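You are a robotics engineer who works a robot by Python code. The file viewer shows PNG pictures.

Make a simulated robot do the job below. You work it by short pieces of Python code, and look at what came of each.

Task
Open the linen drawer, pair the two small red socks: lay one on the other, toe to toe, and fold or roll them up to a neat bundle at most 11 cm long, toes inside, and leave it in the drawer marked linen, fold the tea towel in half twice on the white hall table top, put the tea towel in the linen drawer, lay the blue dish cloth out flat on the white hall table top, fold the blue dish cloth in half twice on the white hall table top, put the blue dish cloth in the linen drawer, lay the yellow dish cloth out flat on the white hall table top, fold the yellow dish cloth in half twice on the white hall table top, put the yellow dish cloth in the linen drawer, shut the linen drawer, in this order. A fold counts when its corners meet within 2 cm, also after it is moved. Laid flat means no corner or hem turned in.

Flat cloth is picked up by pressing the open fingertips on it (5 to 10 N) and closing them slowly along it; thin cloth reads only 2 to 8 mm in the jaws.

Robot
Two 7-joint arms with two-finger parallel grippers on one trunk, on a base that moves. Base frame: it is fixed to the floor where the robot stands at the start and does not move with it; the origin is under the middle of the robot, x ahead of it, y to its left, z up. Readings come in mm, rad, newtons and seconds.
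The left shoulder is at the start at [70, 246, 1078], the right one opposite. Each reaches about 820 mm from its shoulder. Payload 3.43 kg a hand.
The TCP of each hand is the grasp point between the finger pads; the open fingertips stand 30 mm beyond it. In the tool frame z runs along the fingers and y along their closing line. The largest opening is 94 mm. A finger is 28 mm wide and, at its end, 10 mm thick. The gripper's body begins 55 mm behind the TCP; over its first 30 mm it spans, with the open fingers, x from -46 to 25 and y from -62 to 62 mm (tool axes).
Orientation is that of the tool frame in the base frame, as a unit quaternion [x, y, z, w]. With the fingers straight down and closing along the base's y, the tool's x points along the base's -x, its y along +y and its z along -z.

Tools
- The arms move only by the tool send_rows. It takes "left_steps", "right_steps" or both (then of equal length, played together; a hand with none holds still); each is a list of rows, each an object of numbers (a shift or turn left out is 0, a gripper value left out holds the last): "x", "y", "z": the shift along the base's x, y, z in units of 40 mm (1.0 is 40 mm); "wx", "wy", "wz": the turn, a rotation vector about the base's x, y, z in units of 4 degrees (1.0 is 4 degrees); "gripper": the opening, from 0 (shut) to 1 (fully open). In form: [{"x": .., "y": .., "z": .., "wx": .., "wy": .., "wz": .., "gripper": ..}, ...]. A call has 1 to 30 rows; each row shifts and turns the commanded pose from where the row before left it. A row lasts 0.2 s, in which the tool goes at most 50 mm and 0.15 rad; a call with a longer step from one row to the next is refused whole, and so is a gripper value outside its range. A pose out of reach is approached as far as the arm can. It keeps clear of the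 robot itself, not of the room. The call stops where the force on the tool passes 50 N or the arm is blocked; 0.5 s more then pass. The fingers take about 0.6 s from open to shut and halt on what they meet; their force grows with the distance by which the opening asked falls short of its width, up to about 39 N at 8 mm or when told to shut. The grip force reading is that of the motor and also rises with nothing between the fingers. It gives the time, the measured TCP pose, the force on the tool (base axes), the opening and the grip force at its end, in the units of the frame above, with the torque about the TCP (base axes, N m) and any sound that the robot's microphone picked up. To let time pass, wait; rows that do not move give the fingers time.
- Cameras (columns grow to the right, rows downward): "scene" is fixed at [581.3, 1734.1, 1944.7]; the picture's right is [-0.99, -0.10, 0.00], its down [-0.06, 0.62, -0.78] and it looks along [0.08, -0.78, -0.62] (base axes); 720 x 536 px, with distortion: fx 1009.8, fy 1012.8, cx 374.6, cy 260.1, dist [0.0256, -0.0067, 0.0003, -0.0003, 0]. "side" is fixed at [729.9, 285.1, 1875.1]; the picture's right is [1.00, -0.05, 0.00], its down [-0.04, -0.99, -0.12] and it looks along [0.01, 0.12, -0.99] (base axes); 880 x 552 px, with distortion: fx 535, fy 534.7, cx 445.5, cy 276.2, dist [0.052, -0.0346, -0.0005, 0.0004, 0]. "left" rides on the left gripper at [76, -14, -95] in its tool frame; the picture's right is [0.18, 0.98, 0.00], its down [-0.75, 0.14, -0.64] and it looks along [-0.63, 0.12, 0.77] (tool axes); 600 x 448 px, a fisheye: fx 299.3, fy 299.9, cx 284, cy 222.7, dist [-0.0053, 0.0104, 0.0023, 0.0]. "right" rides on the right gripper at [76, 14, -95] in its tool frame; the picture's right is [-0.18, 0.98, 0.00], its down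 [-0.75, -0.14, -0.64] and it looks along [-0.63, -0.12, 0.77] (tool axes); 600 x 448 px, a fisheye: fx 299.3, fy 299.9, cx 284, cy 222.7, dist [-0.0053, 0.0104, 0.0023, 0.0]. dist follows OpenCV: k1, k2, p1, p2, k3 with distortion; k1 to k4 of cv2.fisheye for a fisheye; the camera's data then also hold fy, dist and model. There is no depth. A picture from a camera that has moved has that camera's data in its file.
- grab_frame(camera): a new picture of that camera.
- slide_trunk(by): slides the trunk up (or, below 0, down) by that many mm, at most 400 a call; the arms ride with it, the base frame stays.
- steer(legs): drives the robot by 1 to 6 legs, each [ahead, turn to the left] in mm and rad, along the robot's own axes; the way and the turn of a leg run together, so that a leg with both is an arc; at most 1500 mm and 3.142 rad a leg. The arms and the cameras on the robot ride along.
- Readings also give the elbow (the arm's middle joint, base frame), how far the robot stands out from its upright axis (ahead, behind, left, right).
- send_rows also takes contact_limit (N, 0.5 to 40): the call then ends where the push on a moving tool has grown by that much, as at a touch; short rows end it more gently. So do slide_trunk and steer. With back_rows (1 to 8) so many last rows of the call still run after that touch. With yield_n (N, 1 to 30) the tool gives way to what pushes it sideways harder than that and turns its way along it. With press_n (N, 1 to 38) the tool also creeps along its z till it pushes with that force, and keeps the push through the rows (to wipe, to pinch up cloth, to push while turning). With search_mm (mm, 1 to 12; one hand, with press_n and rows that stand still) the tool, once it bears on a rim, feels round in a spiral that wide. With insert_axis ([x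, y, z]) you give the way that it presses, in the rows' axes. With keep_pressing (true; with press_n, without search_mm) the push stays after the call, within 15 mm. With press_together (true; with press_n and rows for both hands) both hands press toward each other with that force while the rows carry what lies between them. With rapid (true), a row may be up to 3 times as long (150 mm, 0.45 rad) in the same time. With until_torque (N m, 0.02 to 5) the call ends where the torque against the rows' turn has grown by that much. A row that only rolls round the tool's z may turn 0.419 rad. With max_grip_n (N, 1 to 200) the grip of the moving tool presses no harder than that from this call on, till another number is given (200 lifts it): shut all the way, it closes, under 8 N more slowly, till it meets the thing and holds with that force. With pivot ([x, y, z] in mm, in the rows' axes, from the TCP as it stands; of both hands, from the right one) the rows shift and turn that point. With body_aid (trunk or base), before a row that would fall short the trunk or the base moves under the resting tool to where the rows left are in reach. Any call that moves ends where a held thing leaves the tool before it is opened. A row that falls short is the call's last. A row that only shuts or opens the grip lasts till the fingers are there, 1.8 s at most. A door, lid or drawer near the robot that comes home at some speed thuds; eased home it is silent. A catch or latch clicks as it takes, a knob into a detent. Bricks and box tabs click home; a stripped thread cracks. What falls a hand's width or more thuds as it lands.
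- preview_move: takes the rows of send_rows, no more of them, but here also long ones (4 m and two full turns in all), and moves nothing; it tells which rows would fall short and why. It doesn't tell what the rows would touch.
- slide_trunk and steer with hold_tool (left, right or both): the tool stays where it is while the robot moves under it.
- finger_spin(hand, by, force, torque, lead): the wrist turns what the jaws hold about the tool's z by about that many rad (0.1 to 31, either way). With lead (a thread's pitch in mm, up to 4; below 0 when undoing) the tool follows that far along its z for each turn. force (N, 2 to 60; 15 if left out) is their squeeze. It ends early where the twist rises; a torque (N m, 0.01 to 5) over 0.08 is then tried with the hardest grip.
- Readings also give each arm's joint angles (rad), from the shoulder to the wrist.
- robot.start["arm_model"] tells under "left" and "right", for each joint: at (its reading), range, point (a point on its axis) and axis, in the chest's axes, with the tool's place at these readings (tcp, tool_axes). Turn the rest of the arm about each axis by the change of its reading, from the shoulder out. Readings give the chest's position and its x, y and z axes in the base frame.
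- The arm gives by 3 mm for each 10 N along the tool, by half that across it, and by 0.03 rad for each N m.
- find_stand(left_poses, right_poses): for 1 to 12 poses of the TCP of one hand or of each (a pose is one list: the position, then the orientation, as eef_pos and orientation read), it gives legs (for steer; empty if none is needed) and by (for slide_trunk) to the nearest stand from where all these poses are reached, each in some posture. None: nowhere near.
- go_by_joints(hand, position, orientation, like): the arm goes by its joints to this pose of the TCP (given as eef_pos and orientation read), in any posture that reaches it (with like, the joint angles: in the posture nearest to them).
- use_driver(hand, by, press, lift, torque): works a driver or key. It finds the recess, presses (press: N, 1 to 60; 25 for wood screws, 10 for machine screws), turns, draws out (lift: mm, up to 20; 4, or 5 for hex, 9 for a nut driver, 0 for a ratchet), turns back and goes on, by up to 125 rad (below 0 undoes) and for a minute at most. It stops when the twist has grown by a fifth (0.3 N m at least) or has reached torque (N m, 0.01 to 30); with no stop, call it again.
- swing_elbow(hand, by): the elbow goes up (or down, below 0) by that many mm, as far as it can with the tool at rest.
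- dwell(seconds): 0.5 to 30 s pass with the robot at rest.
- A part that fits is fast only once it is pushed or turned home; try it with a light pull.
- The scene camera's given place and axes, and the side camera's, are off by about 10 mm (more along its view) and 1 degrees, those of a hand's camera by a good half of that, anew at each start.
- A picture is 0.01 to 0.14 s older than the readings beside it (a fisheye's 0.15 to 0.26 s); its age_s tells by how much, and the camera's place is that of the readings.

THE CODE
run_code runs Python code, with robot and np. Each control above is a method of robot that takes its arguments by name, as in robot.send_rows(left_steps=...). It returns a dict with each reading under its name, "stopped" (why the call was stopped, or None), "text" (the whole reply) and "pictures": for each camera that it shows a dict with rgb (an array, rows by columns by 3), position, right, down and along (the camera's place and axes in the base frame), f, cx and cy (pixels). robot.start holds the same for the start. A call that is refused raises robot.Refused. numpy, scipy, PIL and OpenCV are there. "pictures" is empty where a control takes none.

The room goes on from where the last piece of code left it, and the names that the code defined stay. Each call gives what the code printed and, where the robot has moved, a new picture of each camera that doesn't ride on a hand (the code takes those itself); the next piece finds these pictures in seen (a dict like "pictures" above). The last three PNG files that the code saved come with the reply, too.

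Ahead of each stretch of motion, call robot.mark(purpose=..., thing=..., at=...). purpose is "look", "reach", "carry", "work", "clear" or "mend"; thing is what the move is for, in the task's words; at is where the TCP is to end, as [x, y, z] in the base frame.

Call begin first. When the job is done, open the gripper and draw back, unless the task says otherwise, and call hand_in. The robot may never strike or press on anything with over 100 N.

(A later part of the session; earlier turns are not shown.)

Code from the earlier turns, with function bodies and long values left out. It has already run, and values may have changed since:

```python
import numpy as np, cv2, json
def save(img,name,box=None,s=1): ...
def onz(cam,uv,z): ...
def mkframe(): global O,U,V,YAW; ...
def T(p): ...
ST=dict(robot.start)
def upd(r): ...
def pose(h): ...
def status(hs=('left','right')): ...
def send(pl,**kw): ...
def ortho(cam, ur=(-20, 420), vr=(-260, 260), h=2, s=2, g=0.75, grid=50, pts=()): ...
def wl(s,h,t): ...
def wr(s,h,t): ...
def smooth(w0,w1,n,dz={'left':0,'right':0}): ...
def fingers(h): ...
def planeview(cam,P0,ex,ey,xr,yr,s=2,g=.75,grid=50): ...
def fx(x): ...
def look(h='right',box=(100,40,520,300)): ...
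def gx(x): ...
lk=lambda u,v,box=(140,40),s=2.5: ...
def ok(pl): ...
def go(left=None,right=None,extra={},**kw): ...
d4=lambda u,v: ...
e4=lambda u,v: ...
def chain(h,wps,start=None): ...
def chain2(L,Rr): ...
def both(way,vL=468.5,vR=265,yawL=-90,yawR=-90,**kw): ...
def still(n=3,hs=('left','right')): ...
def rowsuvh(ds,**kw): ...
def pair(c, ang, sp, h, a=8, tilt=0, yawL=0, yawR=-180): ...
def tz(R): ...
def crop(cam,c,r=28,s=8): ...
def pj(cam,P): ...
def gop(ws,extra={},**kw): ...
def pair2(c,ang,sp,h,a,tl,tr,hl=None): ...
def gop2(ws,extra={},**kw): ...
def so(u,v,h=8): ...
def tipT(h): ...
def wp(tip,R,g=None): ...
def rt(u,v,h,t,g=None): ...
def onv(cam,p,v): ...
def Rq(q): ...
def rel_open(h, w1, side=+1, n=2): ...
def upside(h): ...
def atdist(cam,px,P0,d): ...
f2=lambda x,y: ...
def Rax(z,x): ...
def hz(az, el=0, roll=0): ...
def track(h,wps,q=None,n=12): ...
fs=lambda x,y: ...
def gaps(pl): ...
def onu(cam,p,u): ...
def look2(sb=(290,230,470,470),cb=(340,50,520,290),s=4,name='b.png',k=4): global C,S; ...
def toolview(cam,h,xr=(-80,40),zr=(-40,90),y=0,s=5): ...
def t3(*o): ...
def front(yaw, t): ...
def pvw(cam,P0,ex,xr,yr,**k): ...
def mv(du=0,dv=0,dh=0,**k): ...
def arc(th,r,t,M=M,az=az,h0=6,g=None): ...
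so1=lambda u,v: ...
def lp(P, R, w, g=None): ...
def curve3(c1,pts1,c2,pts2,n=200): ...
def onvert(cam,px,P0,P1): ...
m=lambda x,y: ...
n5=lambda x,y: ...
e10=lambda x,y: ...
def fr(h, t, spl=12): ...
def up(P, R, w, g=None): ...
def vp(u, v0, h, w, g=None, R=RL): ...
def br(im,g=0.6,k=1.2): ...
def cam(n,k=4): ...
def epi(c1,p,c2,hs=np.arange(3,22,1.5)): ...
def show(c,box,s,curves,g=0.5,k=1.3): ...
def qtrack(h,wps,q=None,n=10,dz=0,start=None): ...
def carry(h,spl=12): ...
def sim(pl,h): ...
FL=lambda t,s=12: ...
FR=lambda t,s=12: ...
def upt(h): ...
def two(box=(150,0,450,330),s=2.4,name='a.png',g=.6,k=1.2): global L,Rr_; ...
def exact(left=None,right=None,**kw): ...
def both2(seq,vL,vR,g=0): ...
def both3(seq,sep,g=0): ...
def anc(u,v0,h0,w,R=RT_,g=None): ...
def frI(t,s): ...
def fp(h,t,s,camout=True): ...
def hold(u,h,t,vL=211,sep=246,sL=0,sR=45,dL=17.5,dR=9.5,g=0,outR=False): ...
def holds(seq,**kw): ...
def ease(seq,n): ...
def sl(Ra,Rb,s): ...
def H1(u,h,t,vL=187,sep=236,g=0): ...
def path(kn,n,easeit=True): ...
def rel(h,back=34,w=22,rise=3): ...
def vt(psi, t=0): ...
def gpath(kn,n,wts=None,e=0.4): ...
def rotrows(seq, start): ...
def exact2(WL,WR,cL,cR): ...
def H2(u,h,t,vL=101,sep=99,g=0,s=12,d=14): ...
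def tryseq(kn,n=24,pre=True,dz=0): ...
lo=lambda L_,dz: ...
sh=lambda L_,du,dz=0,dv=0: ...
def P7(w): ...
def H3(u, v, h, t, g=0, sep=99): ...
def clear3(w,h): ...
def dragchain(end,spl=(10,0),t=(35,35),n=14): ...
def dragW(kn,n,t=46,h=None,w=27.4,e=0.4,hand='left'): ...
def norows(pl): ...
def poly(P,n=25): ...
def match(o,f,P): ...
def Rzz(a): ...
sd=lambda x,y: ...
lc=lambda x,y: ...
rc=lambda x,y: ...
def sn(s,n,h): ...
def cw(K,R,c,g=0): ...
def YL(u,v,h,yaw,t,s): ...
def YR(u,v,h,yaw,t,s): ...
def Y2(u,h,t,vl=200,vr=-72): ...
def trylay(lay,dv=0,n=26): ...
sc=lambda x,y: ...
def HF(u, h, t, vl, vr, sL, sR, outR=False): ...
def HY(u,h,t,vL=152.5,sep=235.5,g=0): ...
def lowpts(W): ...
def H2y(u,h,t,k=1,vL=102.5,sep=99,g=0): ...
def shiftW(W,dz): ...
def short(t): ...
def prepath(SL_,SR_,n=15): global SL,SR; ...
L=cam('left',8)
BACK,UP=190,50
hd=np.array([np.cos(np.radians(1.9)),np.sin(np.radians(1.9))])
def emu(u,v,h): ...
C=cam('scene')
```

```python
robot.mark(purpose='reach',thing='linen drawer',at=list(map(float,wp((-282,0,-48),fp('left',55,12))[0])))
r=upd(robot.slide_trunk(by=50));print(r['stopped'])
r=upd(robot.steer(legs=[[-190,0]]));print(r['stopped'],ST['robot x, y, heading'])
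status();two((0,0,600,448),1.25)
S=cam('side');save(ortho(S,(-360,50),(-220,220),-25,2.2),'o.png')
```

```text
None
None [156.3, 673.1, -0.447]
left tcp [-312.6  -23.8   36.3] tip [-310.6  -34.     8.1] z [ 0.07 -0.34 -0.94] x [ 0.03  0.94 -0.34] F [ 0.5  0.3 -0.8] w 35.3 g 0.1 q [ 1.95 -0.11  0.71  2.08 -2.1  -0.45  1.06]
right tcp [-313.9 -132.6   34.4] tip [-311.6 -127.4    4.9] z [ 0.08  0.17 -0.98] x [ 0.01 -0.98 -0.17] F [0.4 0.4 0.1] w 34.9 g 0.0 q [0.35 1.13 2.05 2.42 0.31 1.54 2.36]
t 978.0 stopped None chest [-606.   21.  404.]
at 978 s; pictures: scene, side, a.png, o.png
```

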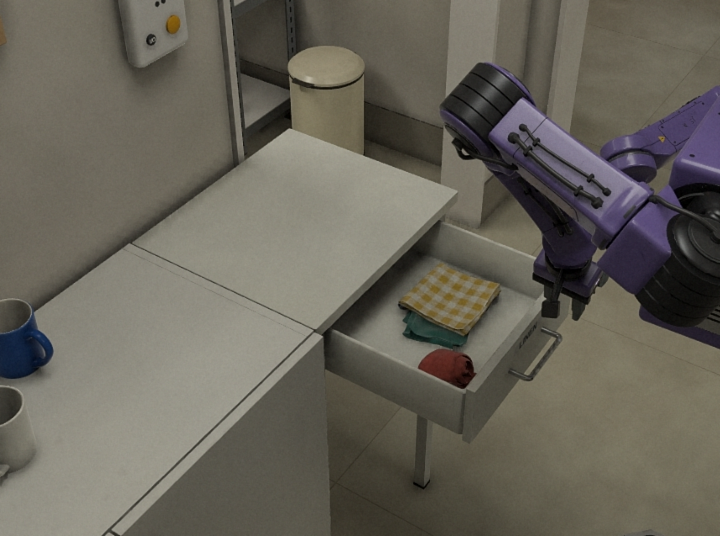

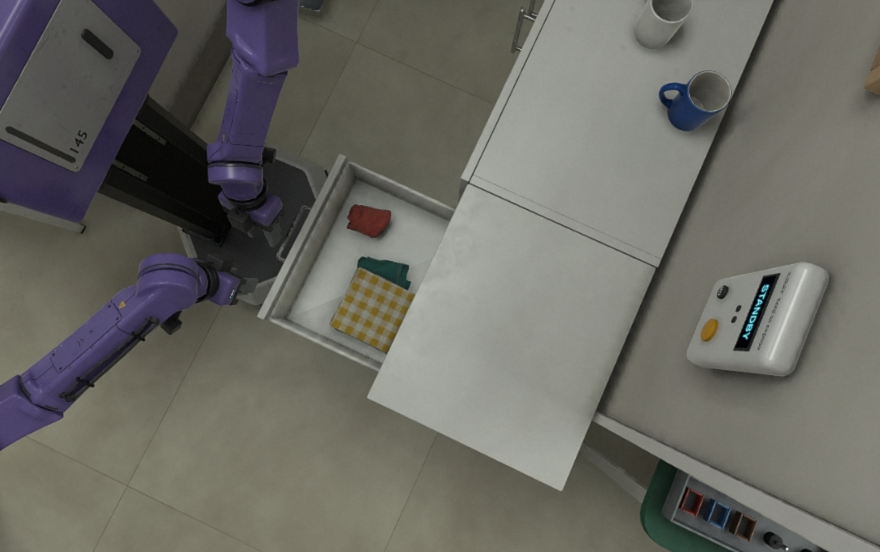

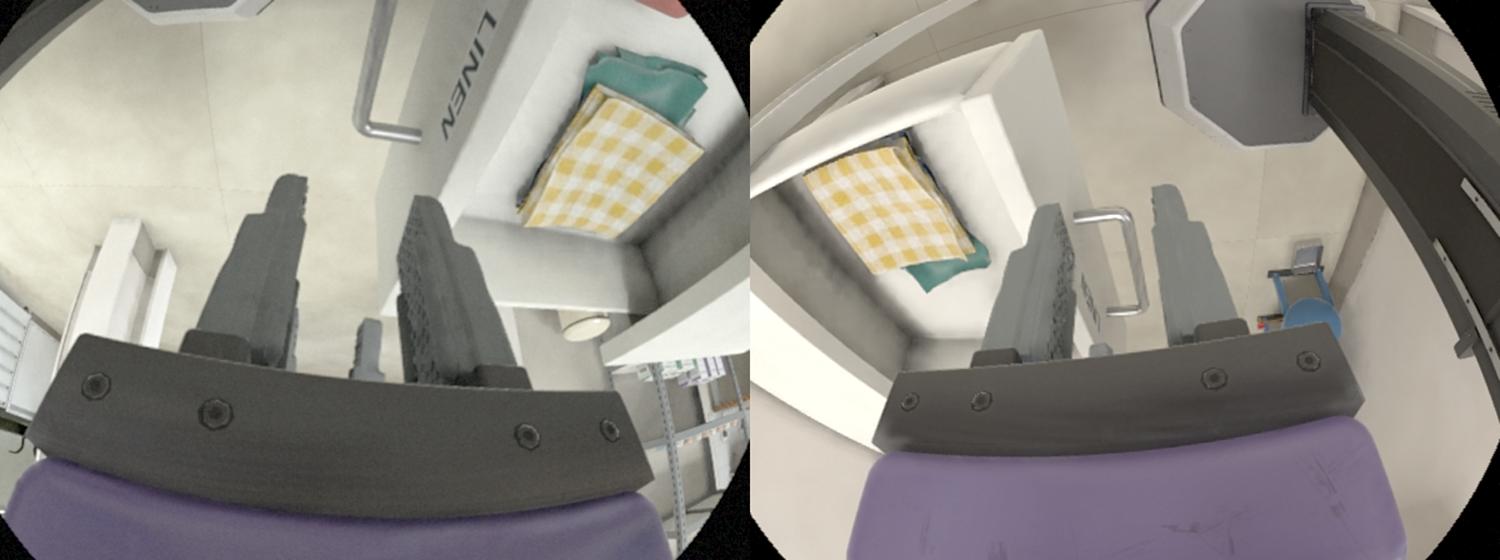

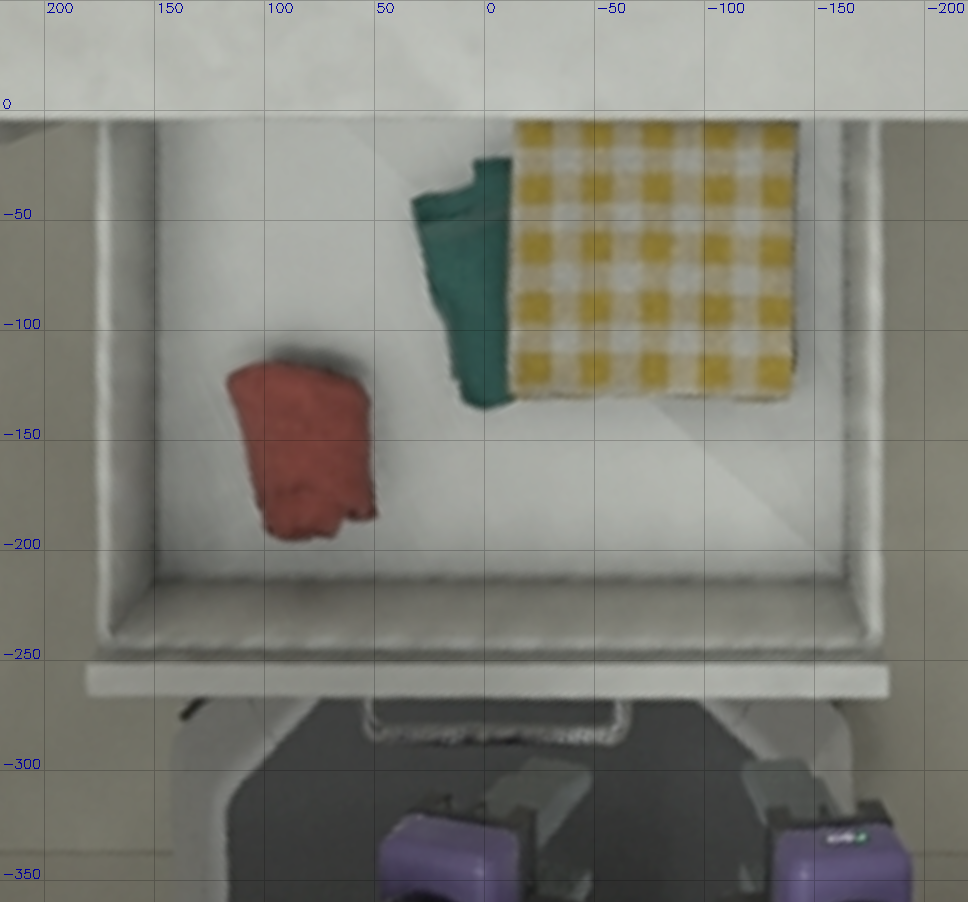

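```python
t0=T(pose('left')[0]+30*pose('left')[1][:,2])
kn=[(*t0,4.4,20,35),(-309,-26,-8,18,18.5,26),(-301,-10,-34,40,15,8),(-290,-2,-47,52,12.6,0),(-282,0,-50,55,12,0)]
P=gpath(kn,10,(1,1,1,3,0,0),0.3)
W=[wp((u,v,h),fp('left',t,s),g) for u,v,h,t,s,g in P]
u=-282
for d in [4,3,4,6,9,12,15,18,20,20,20,20,20,20,19,17,14,10,6,3]:
    u+=d;W.append(wp((u,0,-50),fp('left',55,12),0))
print(u,len(W))
pl=exact(W,None)
if ok(pl):
    a={'left_steps':pl['left_steps'][:10]};b={'left_steps':pl['left_steps'][10:]}
    robot.mark(purpose='reach',thing='linen drawer',at=list(map(float,W[9][0])))
    r=send(a);status(('left',))
    if not r['stopped']:
        robot.mark(purpose='work',thing='linen drawer',at=list(map(float,wp((-8,0,-50),fp('left',55,12))[0])))
        r=send(b);cL=W[-1];print(r['text'][-600:])
status();two((0,0,600,448),1.25)
```

```text
-22 30
left tcp [-305.2    6.5  -33.9] tip [-281.2    0.2  -50.9] z [ 0.8  -0.21 -0.56] x [ 0.17  0.98 -0.12] F [ 1.6  0.  -0.7] w 0.0 g 30.7 q [ 1.31 -0.21  0.56  1.92 -2.36 -1.95  1.74]
t 980.4 stopped None chest [-604.   21.  404.]
, 0.85, 0.013, 0.093]
right_wrist_force: [0.6, 0.0, 0.1]
right_torque: [-0.01, 0.09, 0.03]
right_grip_width: 34.9
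right_grasp_force: 0.1
right_joint angles: [0.353, 1.131, 2.054, 2.426, 0.314, 1.541, 2.354]
right_elbow: [62.0, 168.0, 1118.0]
left joints allow a turn about the tool's z of: [4.538, -2.094]
trunk travel left (down, up): [-831.0, 9.0]
robot x, y, heading: [156.3, 673.1, -0.447]
stands out: [580.0, 270.0, 310.0, 570.0]
chest position: [153.9, 675.6, 1250.5]
chest axes: [[0.9021, -0.4314, 0.0018], [0.4314, 0.9021, -0.0003], [-0.0015, 0.001, 1.0]]
stops so far: 1, the hardest at 59 N
left tcp [-50.5   7.  -33.3] tip [-26.6   0.7 -50.3] z [ 0.8  -0.21 -0.57] x [ 0.17  0.98 -0.12] F [-9.5  2.   2.4] w 0.0 g 30.1 q [ 1.53 -0.23  0.44  1.35 -2.62 -0.96  1.39]
right tcp [-313.9 -132.1   34.5] tip [-311.6 -127.     5. ] z [ 0.07  0.17 -0.98] x [ 0.01 -0.99 -0.17] F [0.5 0.3 0.1] w 34.9 g 0.1 q [0.35 1.13 2.05 2.43 0.31 1.54 2.35]
t 985.0 stopped None chest [-606.   22.  404.]
at 985 s; pictures: scene, side, a.png
```

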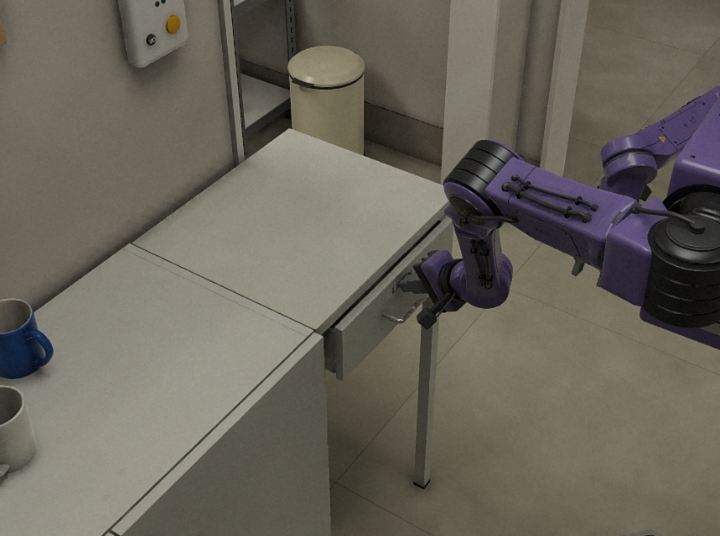

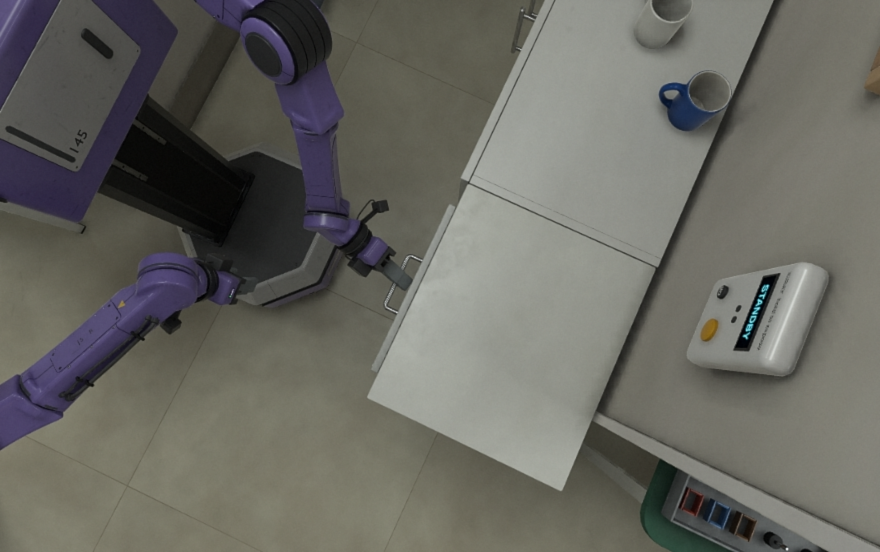

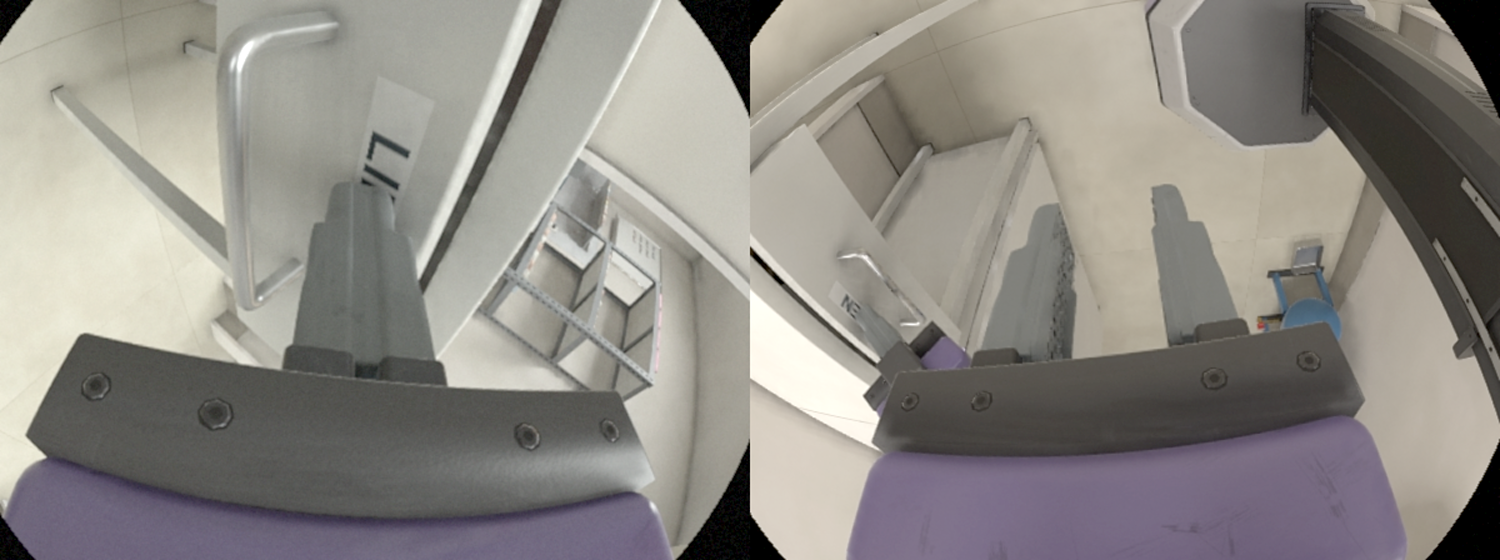

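```python
r=send({'left_steps':[mv(d,0,0) for d in (2,3,3,3,3,2,2,2,2,2,1.5,1.5)]},contact_limit=9)
print([l for l in r['text'].split('\n') if 'sound' in l or 'heard' in l or 'stop' in l or 'cut' in l])
status();two((0,0,600,448),1.25)
S=cam('side');save(ortho(S,(-120,60),(-240,260),-25,2.2),'o.png')
```

```text
STOPPED stopped in row 12 (left hand): the force on the tool changed by as much as was asked; the commanded pose now lies on the row's line, as far along as the tool got
['heard: thud', 'stops so far: 1, the hardest at 59 N', "stopped in row 12 (left hand): the force on the tool changed by as much as was asked; the commanded pose now lies on the row's line, as far along as the tool got"]
left tcp [-30.    7.  -33.2] tip [ -6.2   0.8 -50.4] z [ 0.79 -0.2  -0.57] x [ 0.16  0.98 -0.12] F [-2.8 -1.   1. ] w 0.0 g 30.1 q [ 1.52 -0.24  0.42  1.28 -2.62 -0.89  1.36]
right tcp [-312.8 -132.6   34.1] tip [-310.6 -127.4    4.6] z [ 0.08  0.17 -0.98] x [ 0.01 -0.98 -0.17] F [0.3 0.1 0.1] w 34.9 g 0.0 q [0.35 1.13 2.05 2.43 0.31 1.54 2.35]
t 987.9 stopped stopped in row 12 (left hand): the force on the tool changed by as much as was asked; the commanded pose now lies on the row's line, as far along as the tool got chest [-605.   21.  404.]
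at 988 s; pictures: scene, side, a.png, o.png
```

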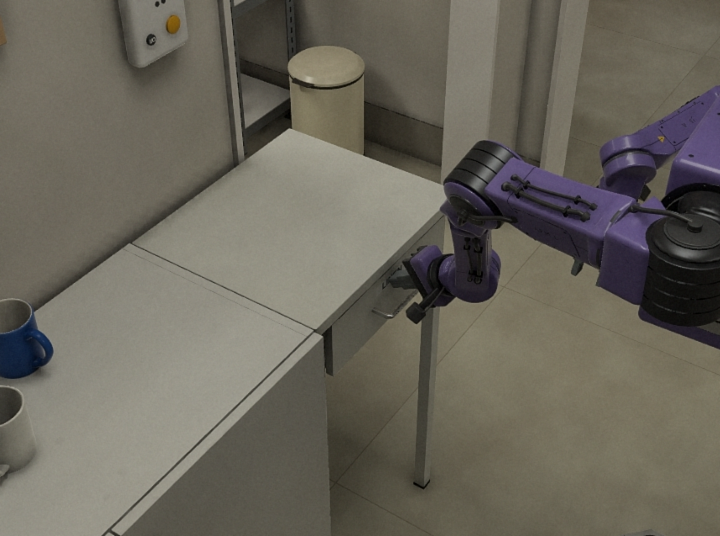

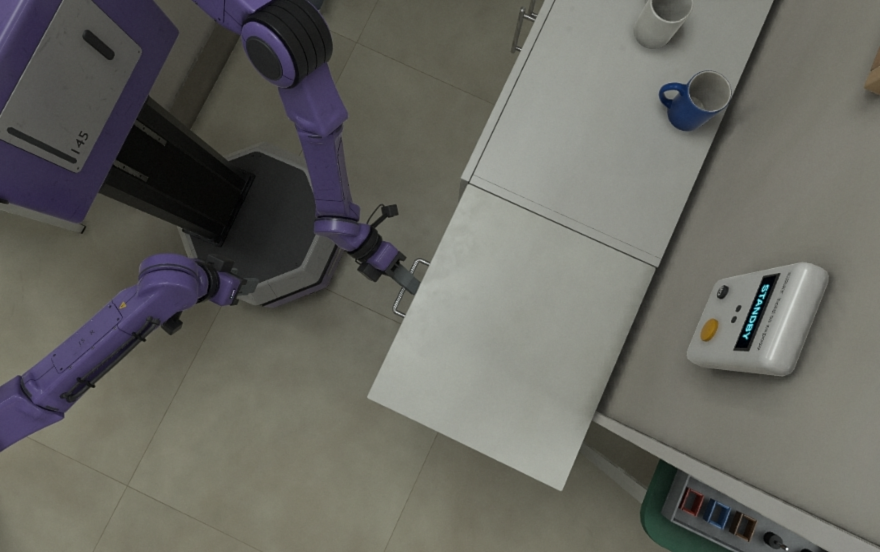

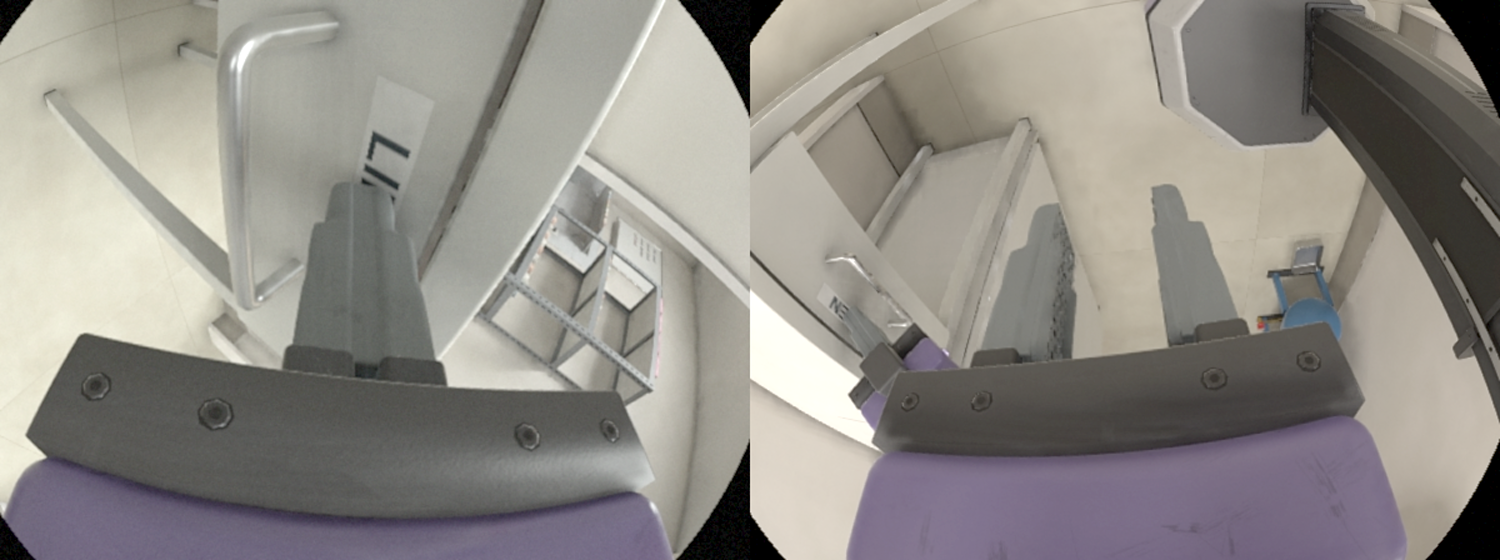

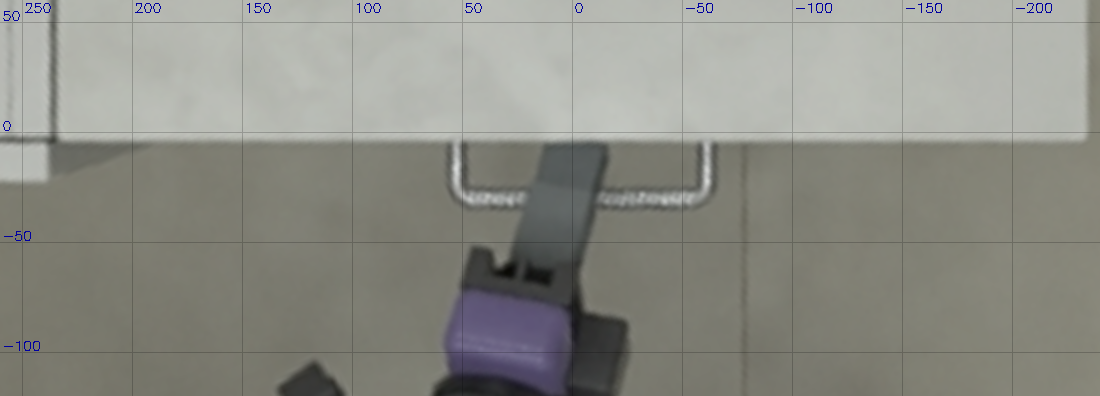

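```python
kn=[(-6,0.8,-50.4,55,12,0),(-30,2,-45,55,12,0),(-70,12,-26,52,12,14),(-130,35,5,45,12,45),(-185,60,25,40,12,60)]
P=gpath(kn,10,(1,1,1,3,0,0),0.6)
W=[wp((u,v,h),fp('left',t,s),g) for u,v,h,t,s,g in P]
pl=exact(W,None)
if ok(pl):
    robot.mark(purpose='clear',thing='linen drawer',at=list(map(float,W[-1][0])))
    r=send(pl);print([l for l in r['text'].split('\n') if 'heard' in l or 'stop' in l])
status()
S=cam('side');C=cam('scene')
S0=robot.start['pictures']['side']['rgb'];C0=robot.start['pictures']['scene']['rgb']
save(np.hstack([br(S0,.7,1.1)[170:420,340:520],br(S['rgb'],.7,1.1)[170:420,340:520]]),'a.png',s=4)
save(np.hstack([br(C0,.6,1.2)[180:400,300:480],br(C['rgb'],.6,1.2)[180:400,300:480]]),'c.png',s=4)
save(np.vstack([br(S0,.8,1.0),br(S['rgb'],.8,1.0)]),'o.png',s=1)
```

```text
['stops so far: 1, the hardest at 59 N']
left tcp [-201.3   66.2   47.6] tip [-182.3   59.8   25.3] z [ 0.63 -0.21 -0.74] x [ 0.14  0.98 -0.16] F [ 1.5 -0.6 -1.2] w 61.2 g 0.1 q [ 1.93 -0.02  0.55  2.16 -2.48 -1.13  1.48]
right tcp [-312.4 -132.4   33.9] tip [-310.2 -127.2    4.4] z [ 0.07  0.17 -0.98] x [ 0.01 -0.99 -0.17] F [ 0.3  0.6 -0.1] w 34.9 g 0.1 q [0.35 1.13 2.05 2.43 0.31 1.54 2.35]
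t 990.7 stopped None chest [-604.   21.  404.]
at 991 s; pictures: scene, side, a.png, c.png, o.png
```

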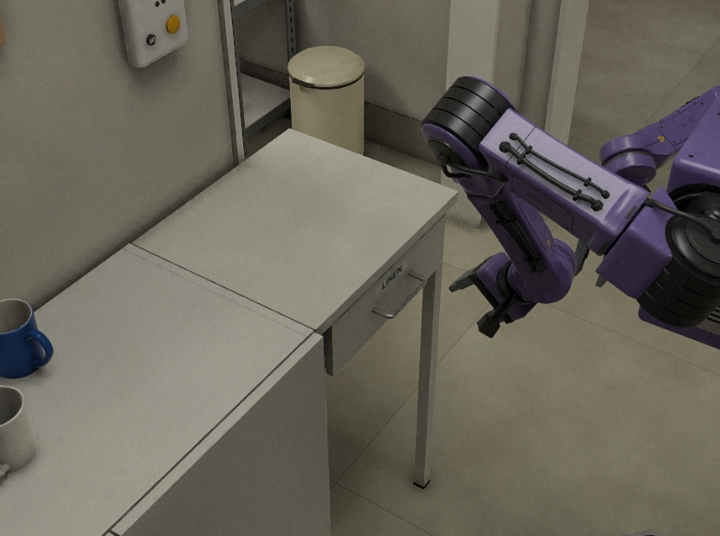

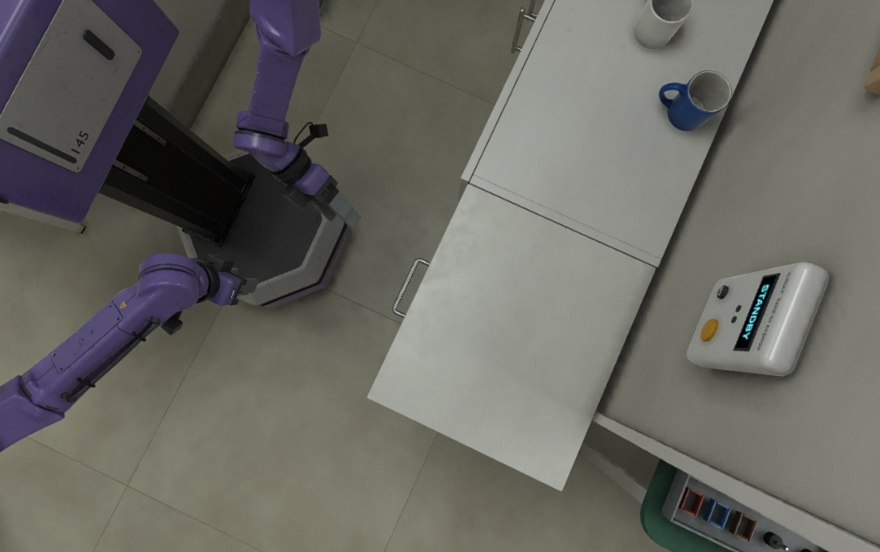

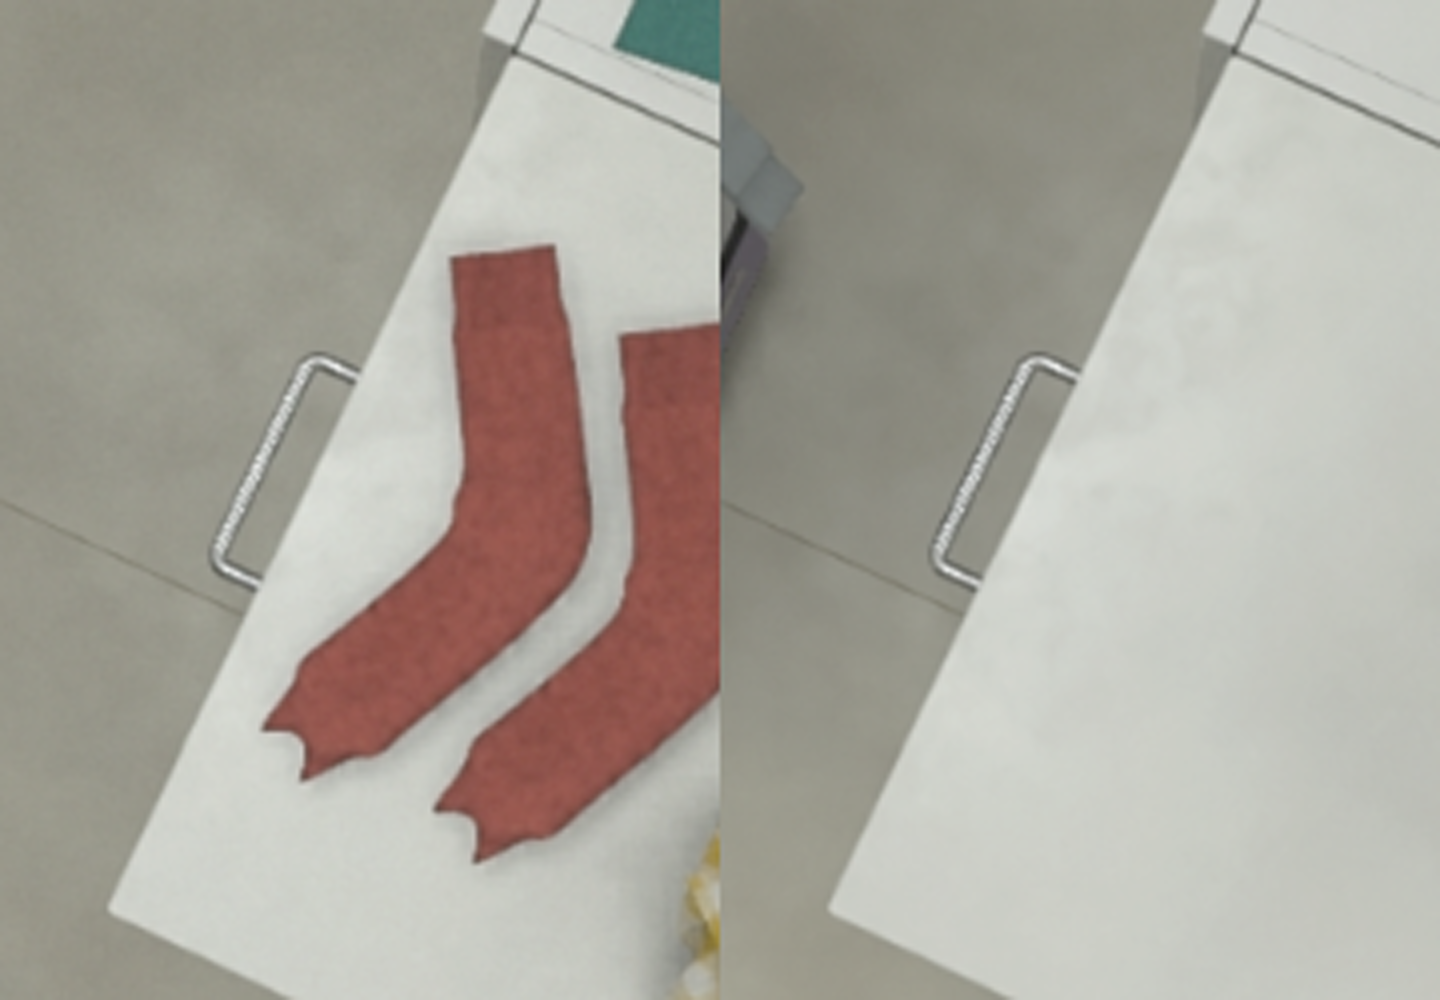

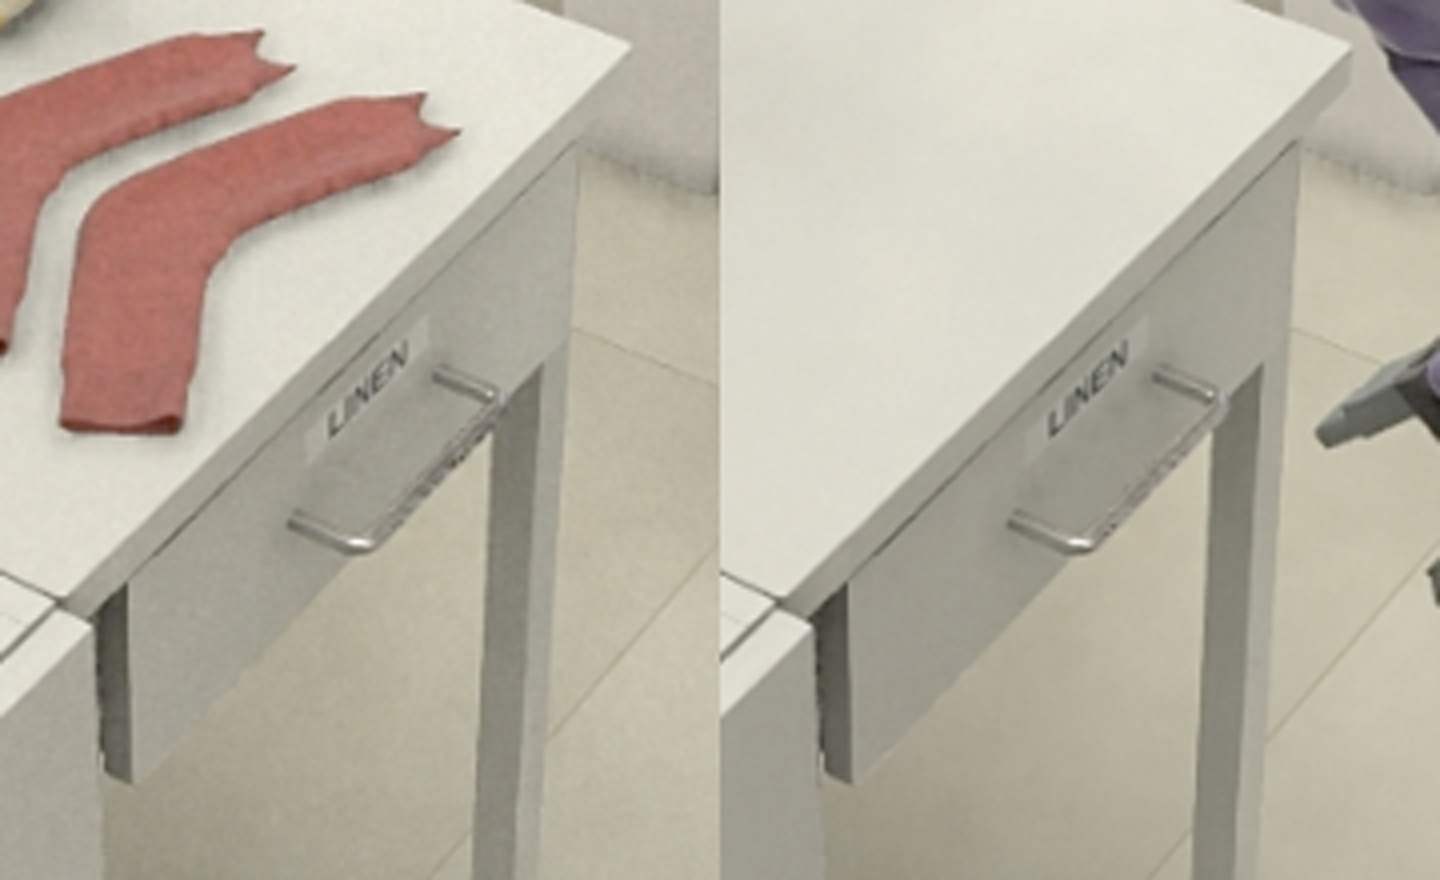

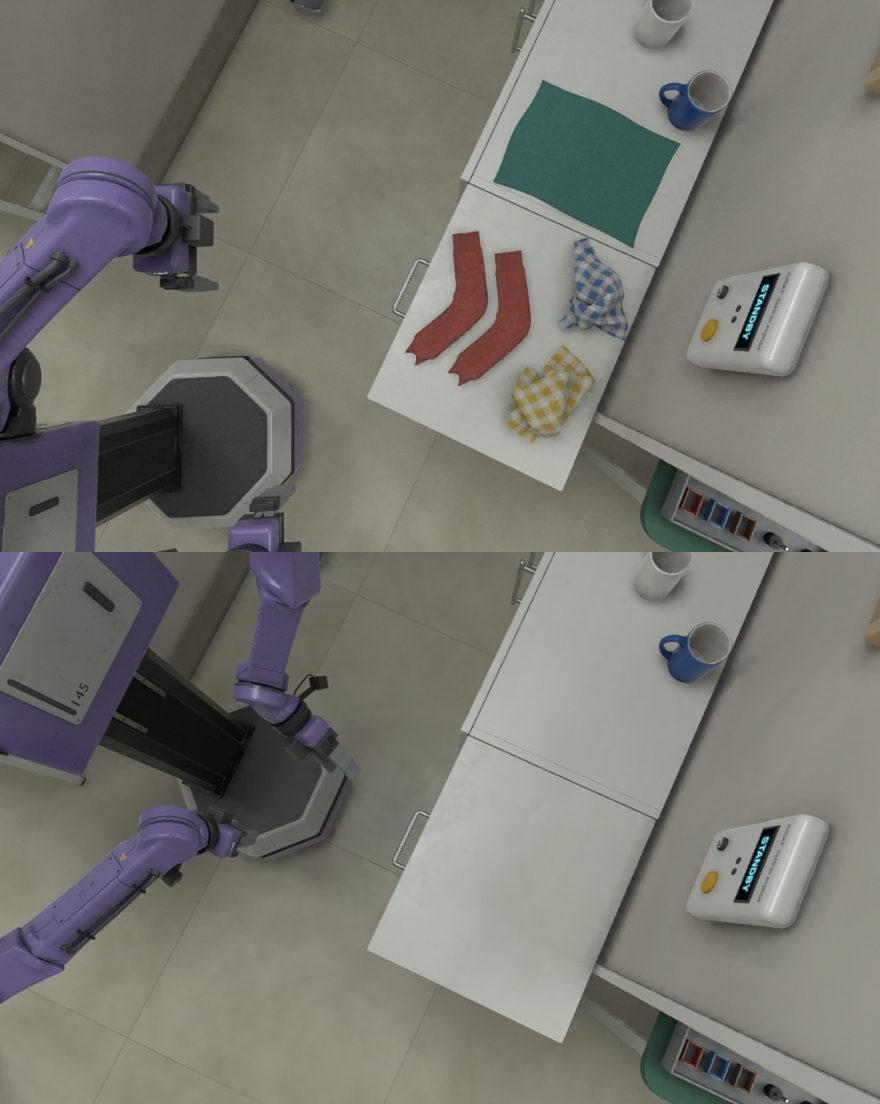

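Request:
hand_in()

```text
Handed in.
```

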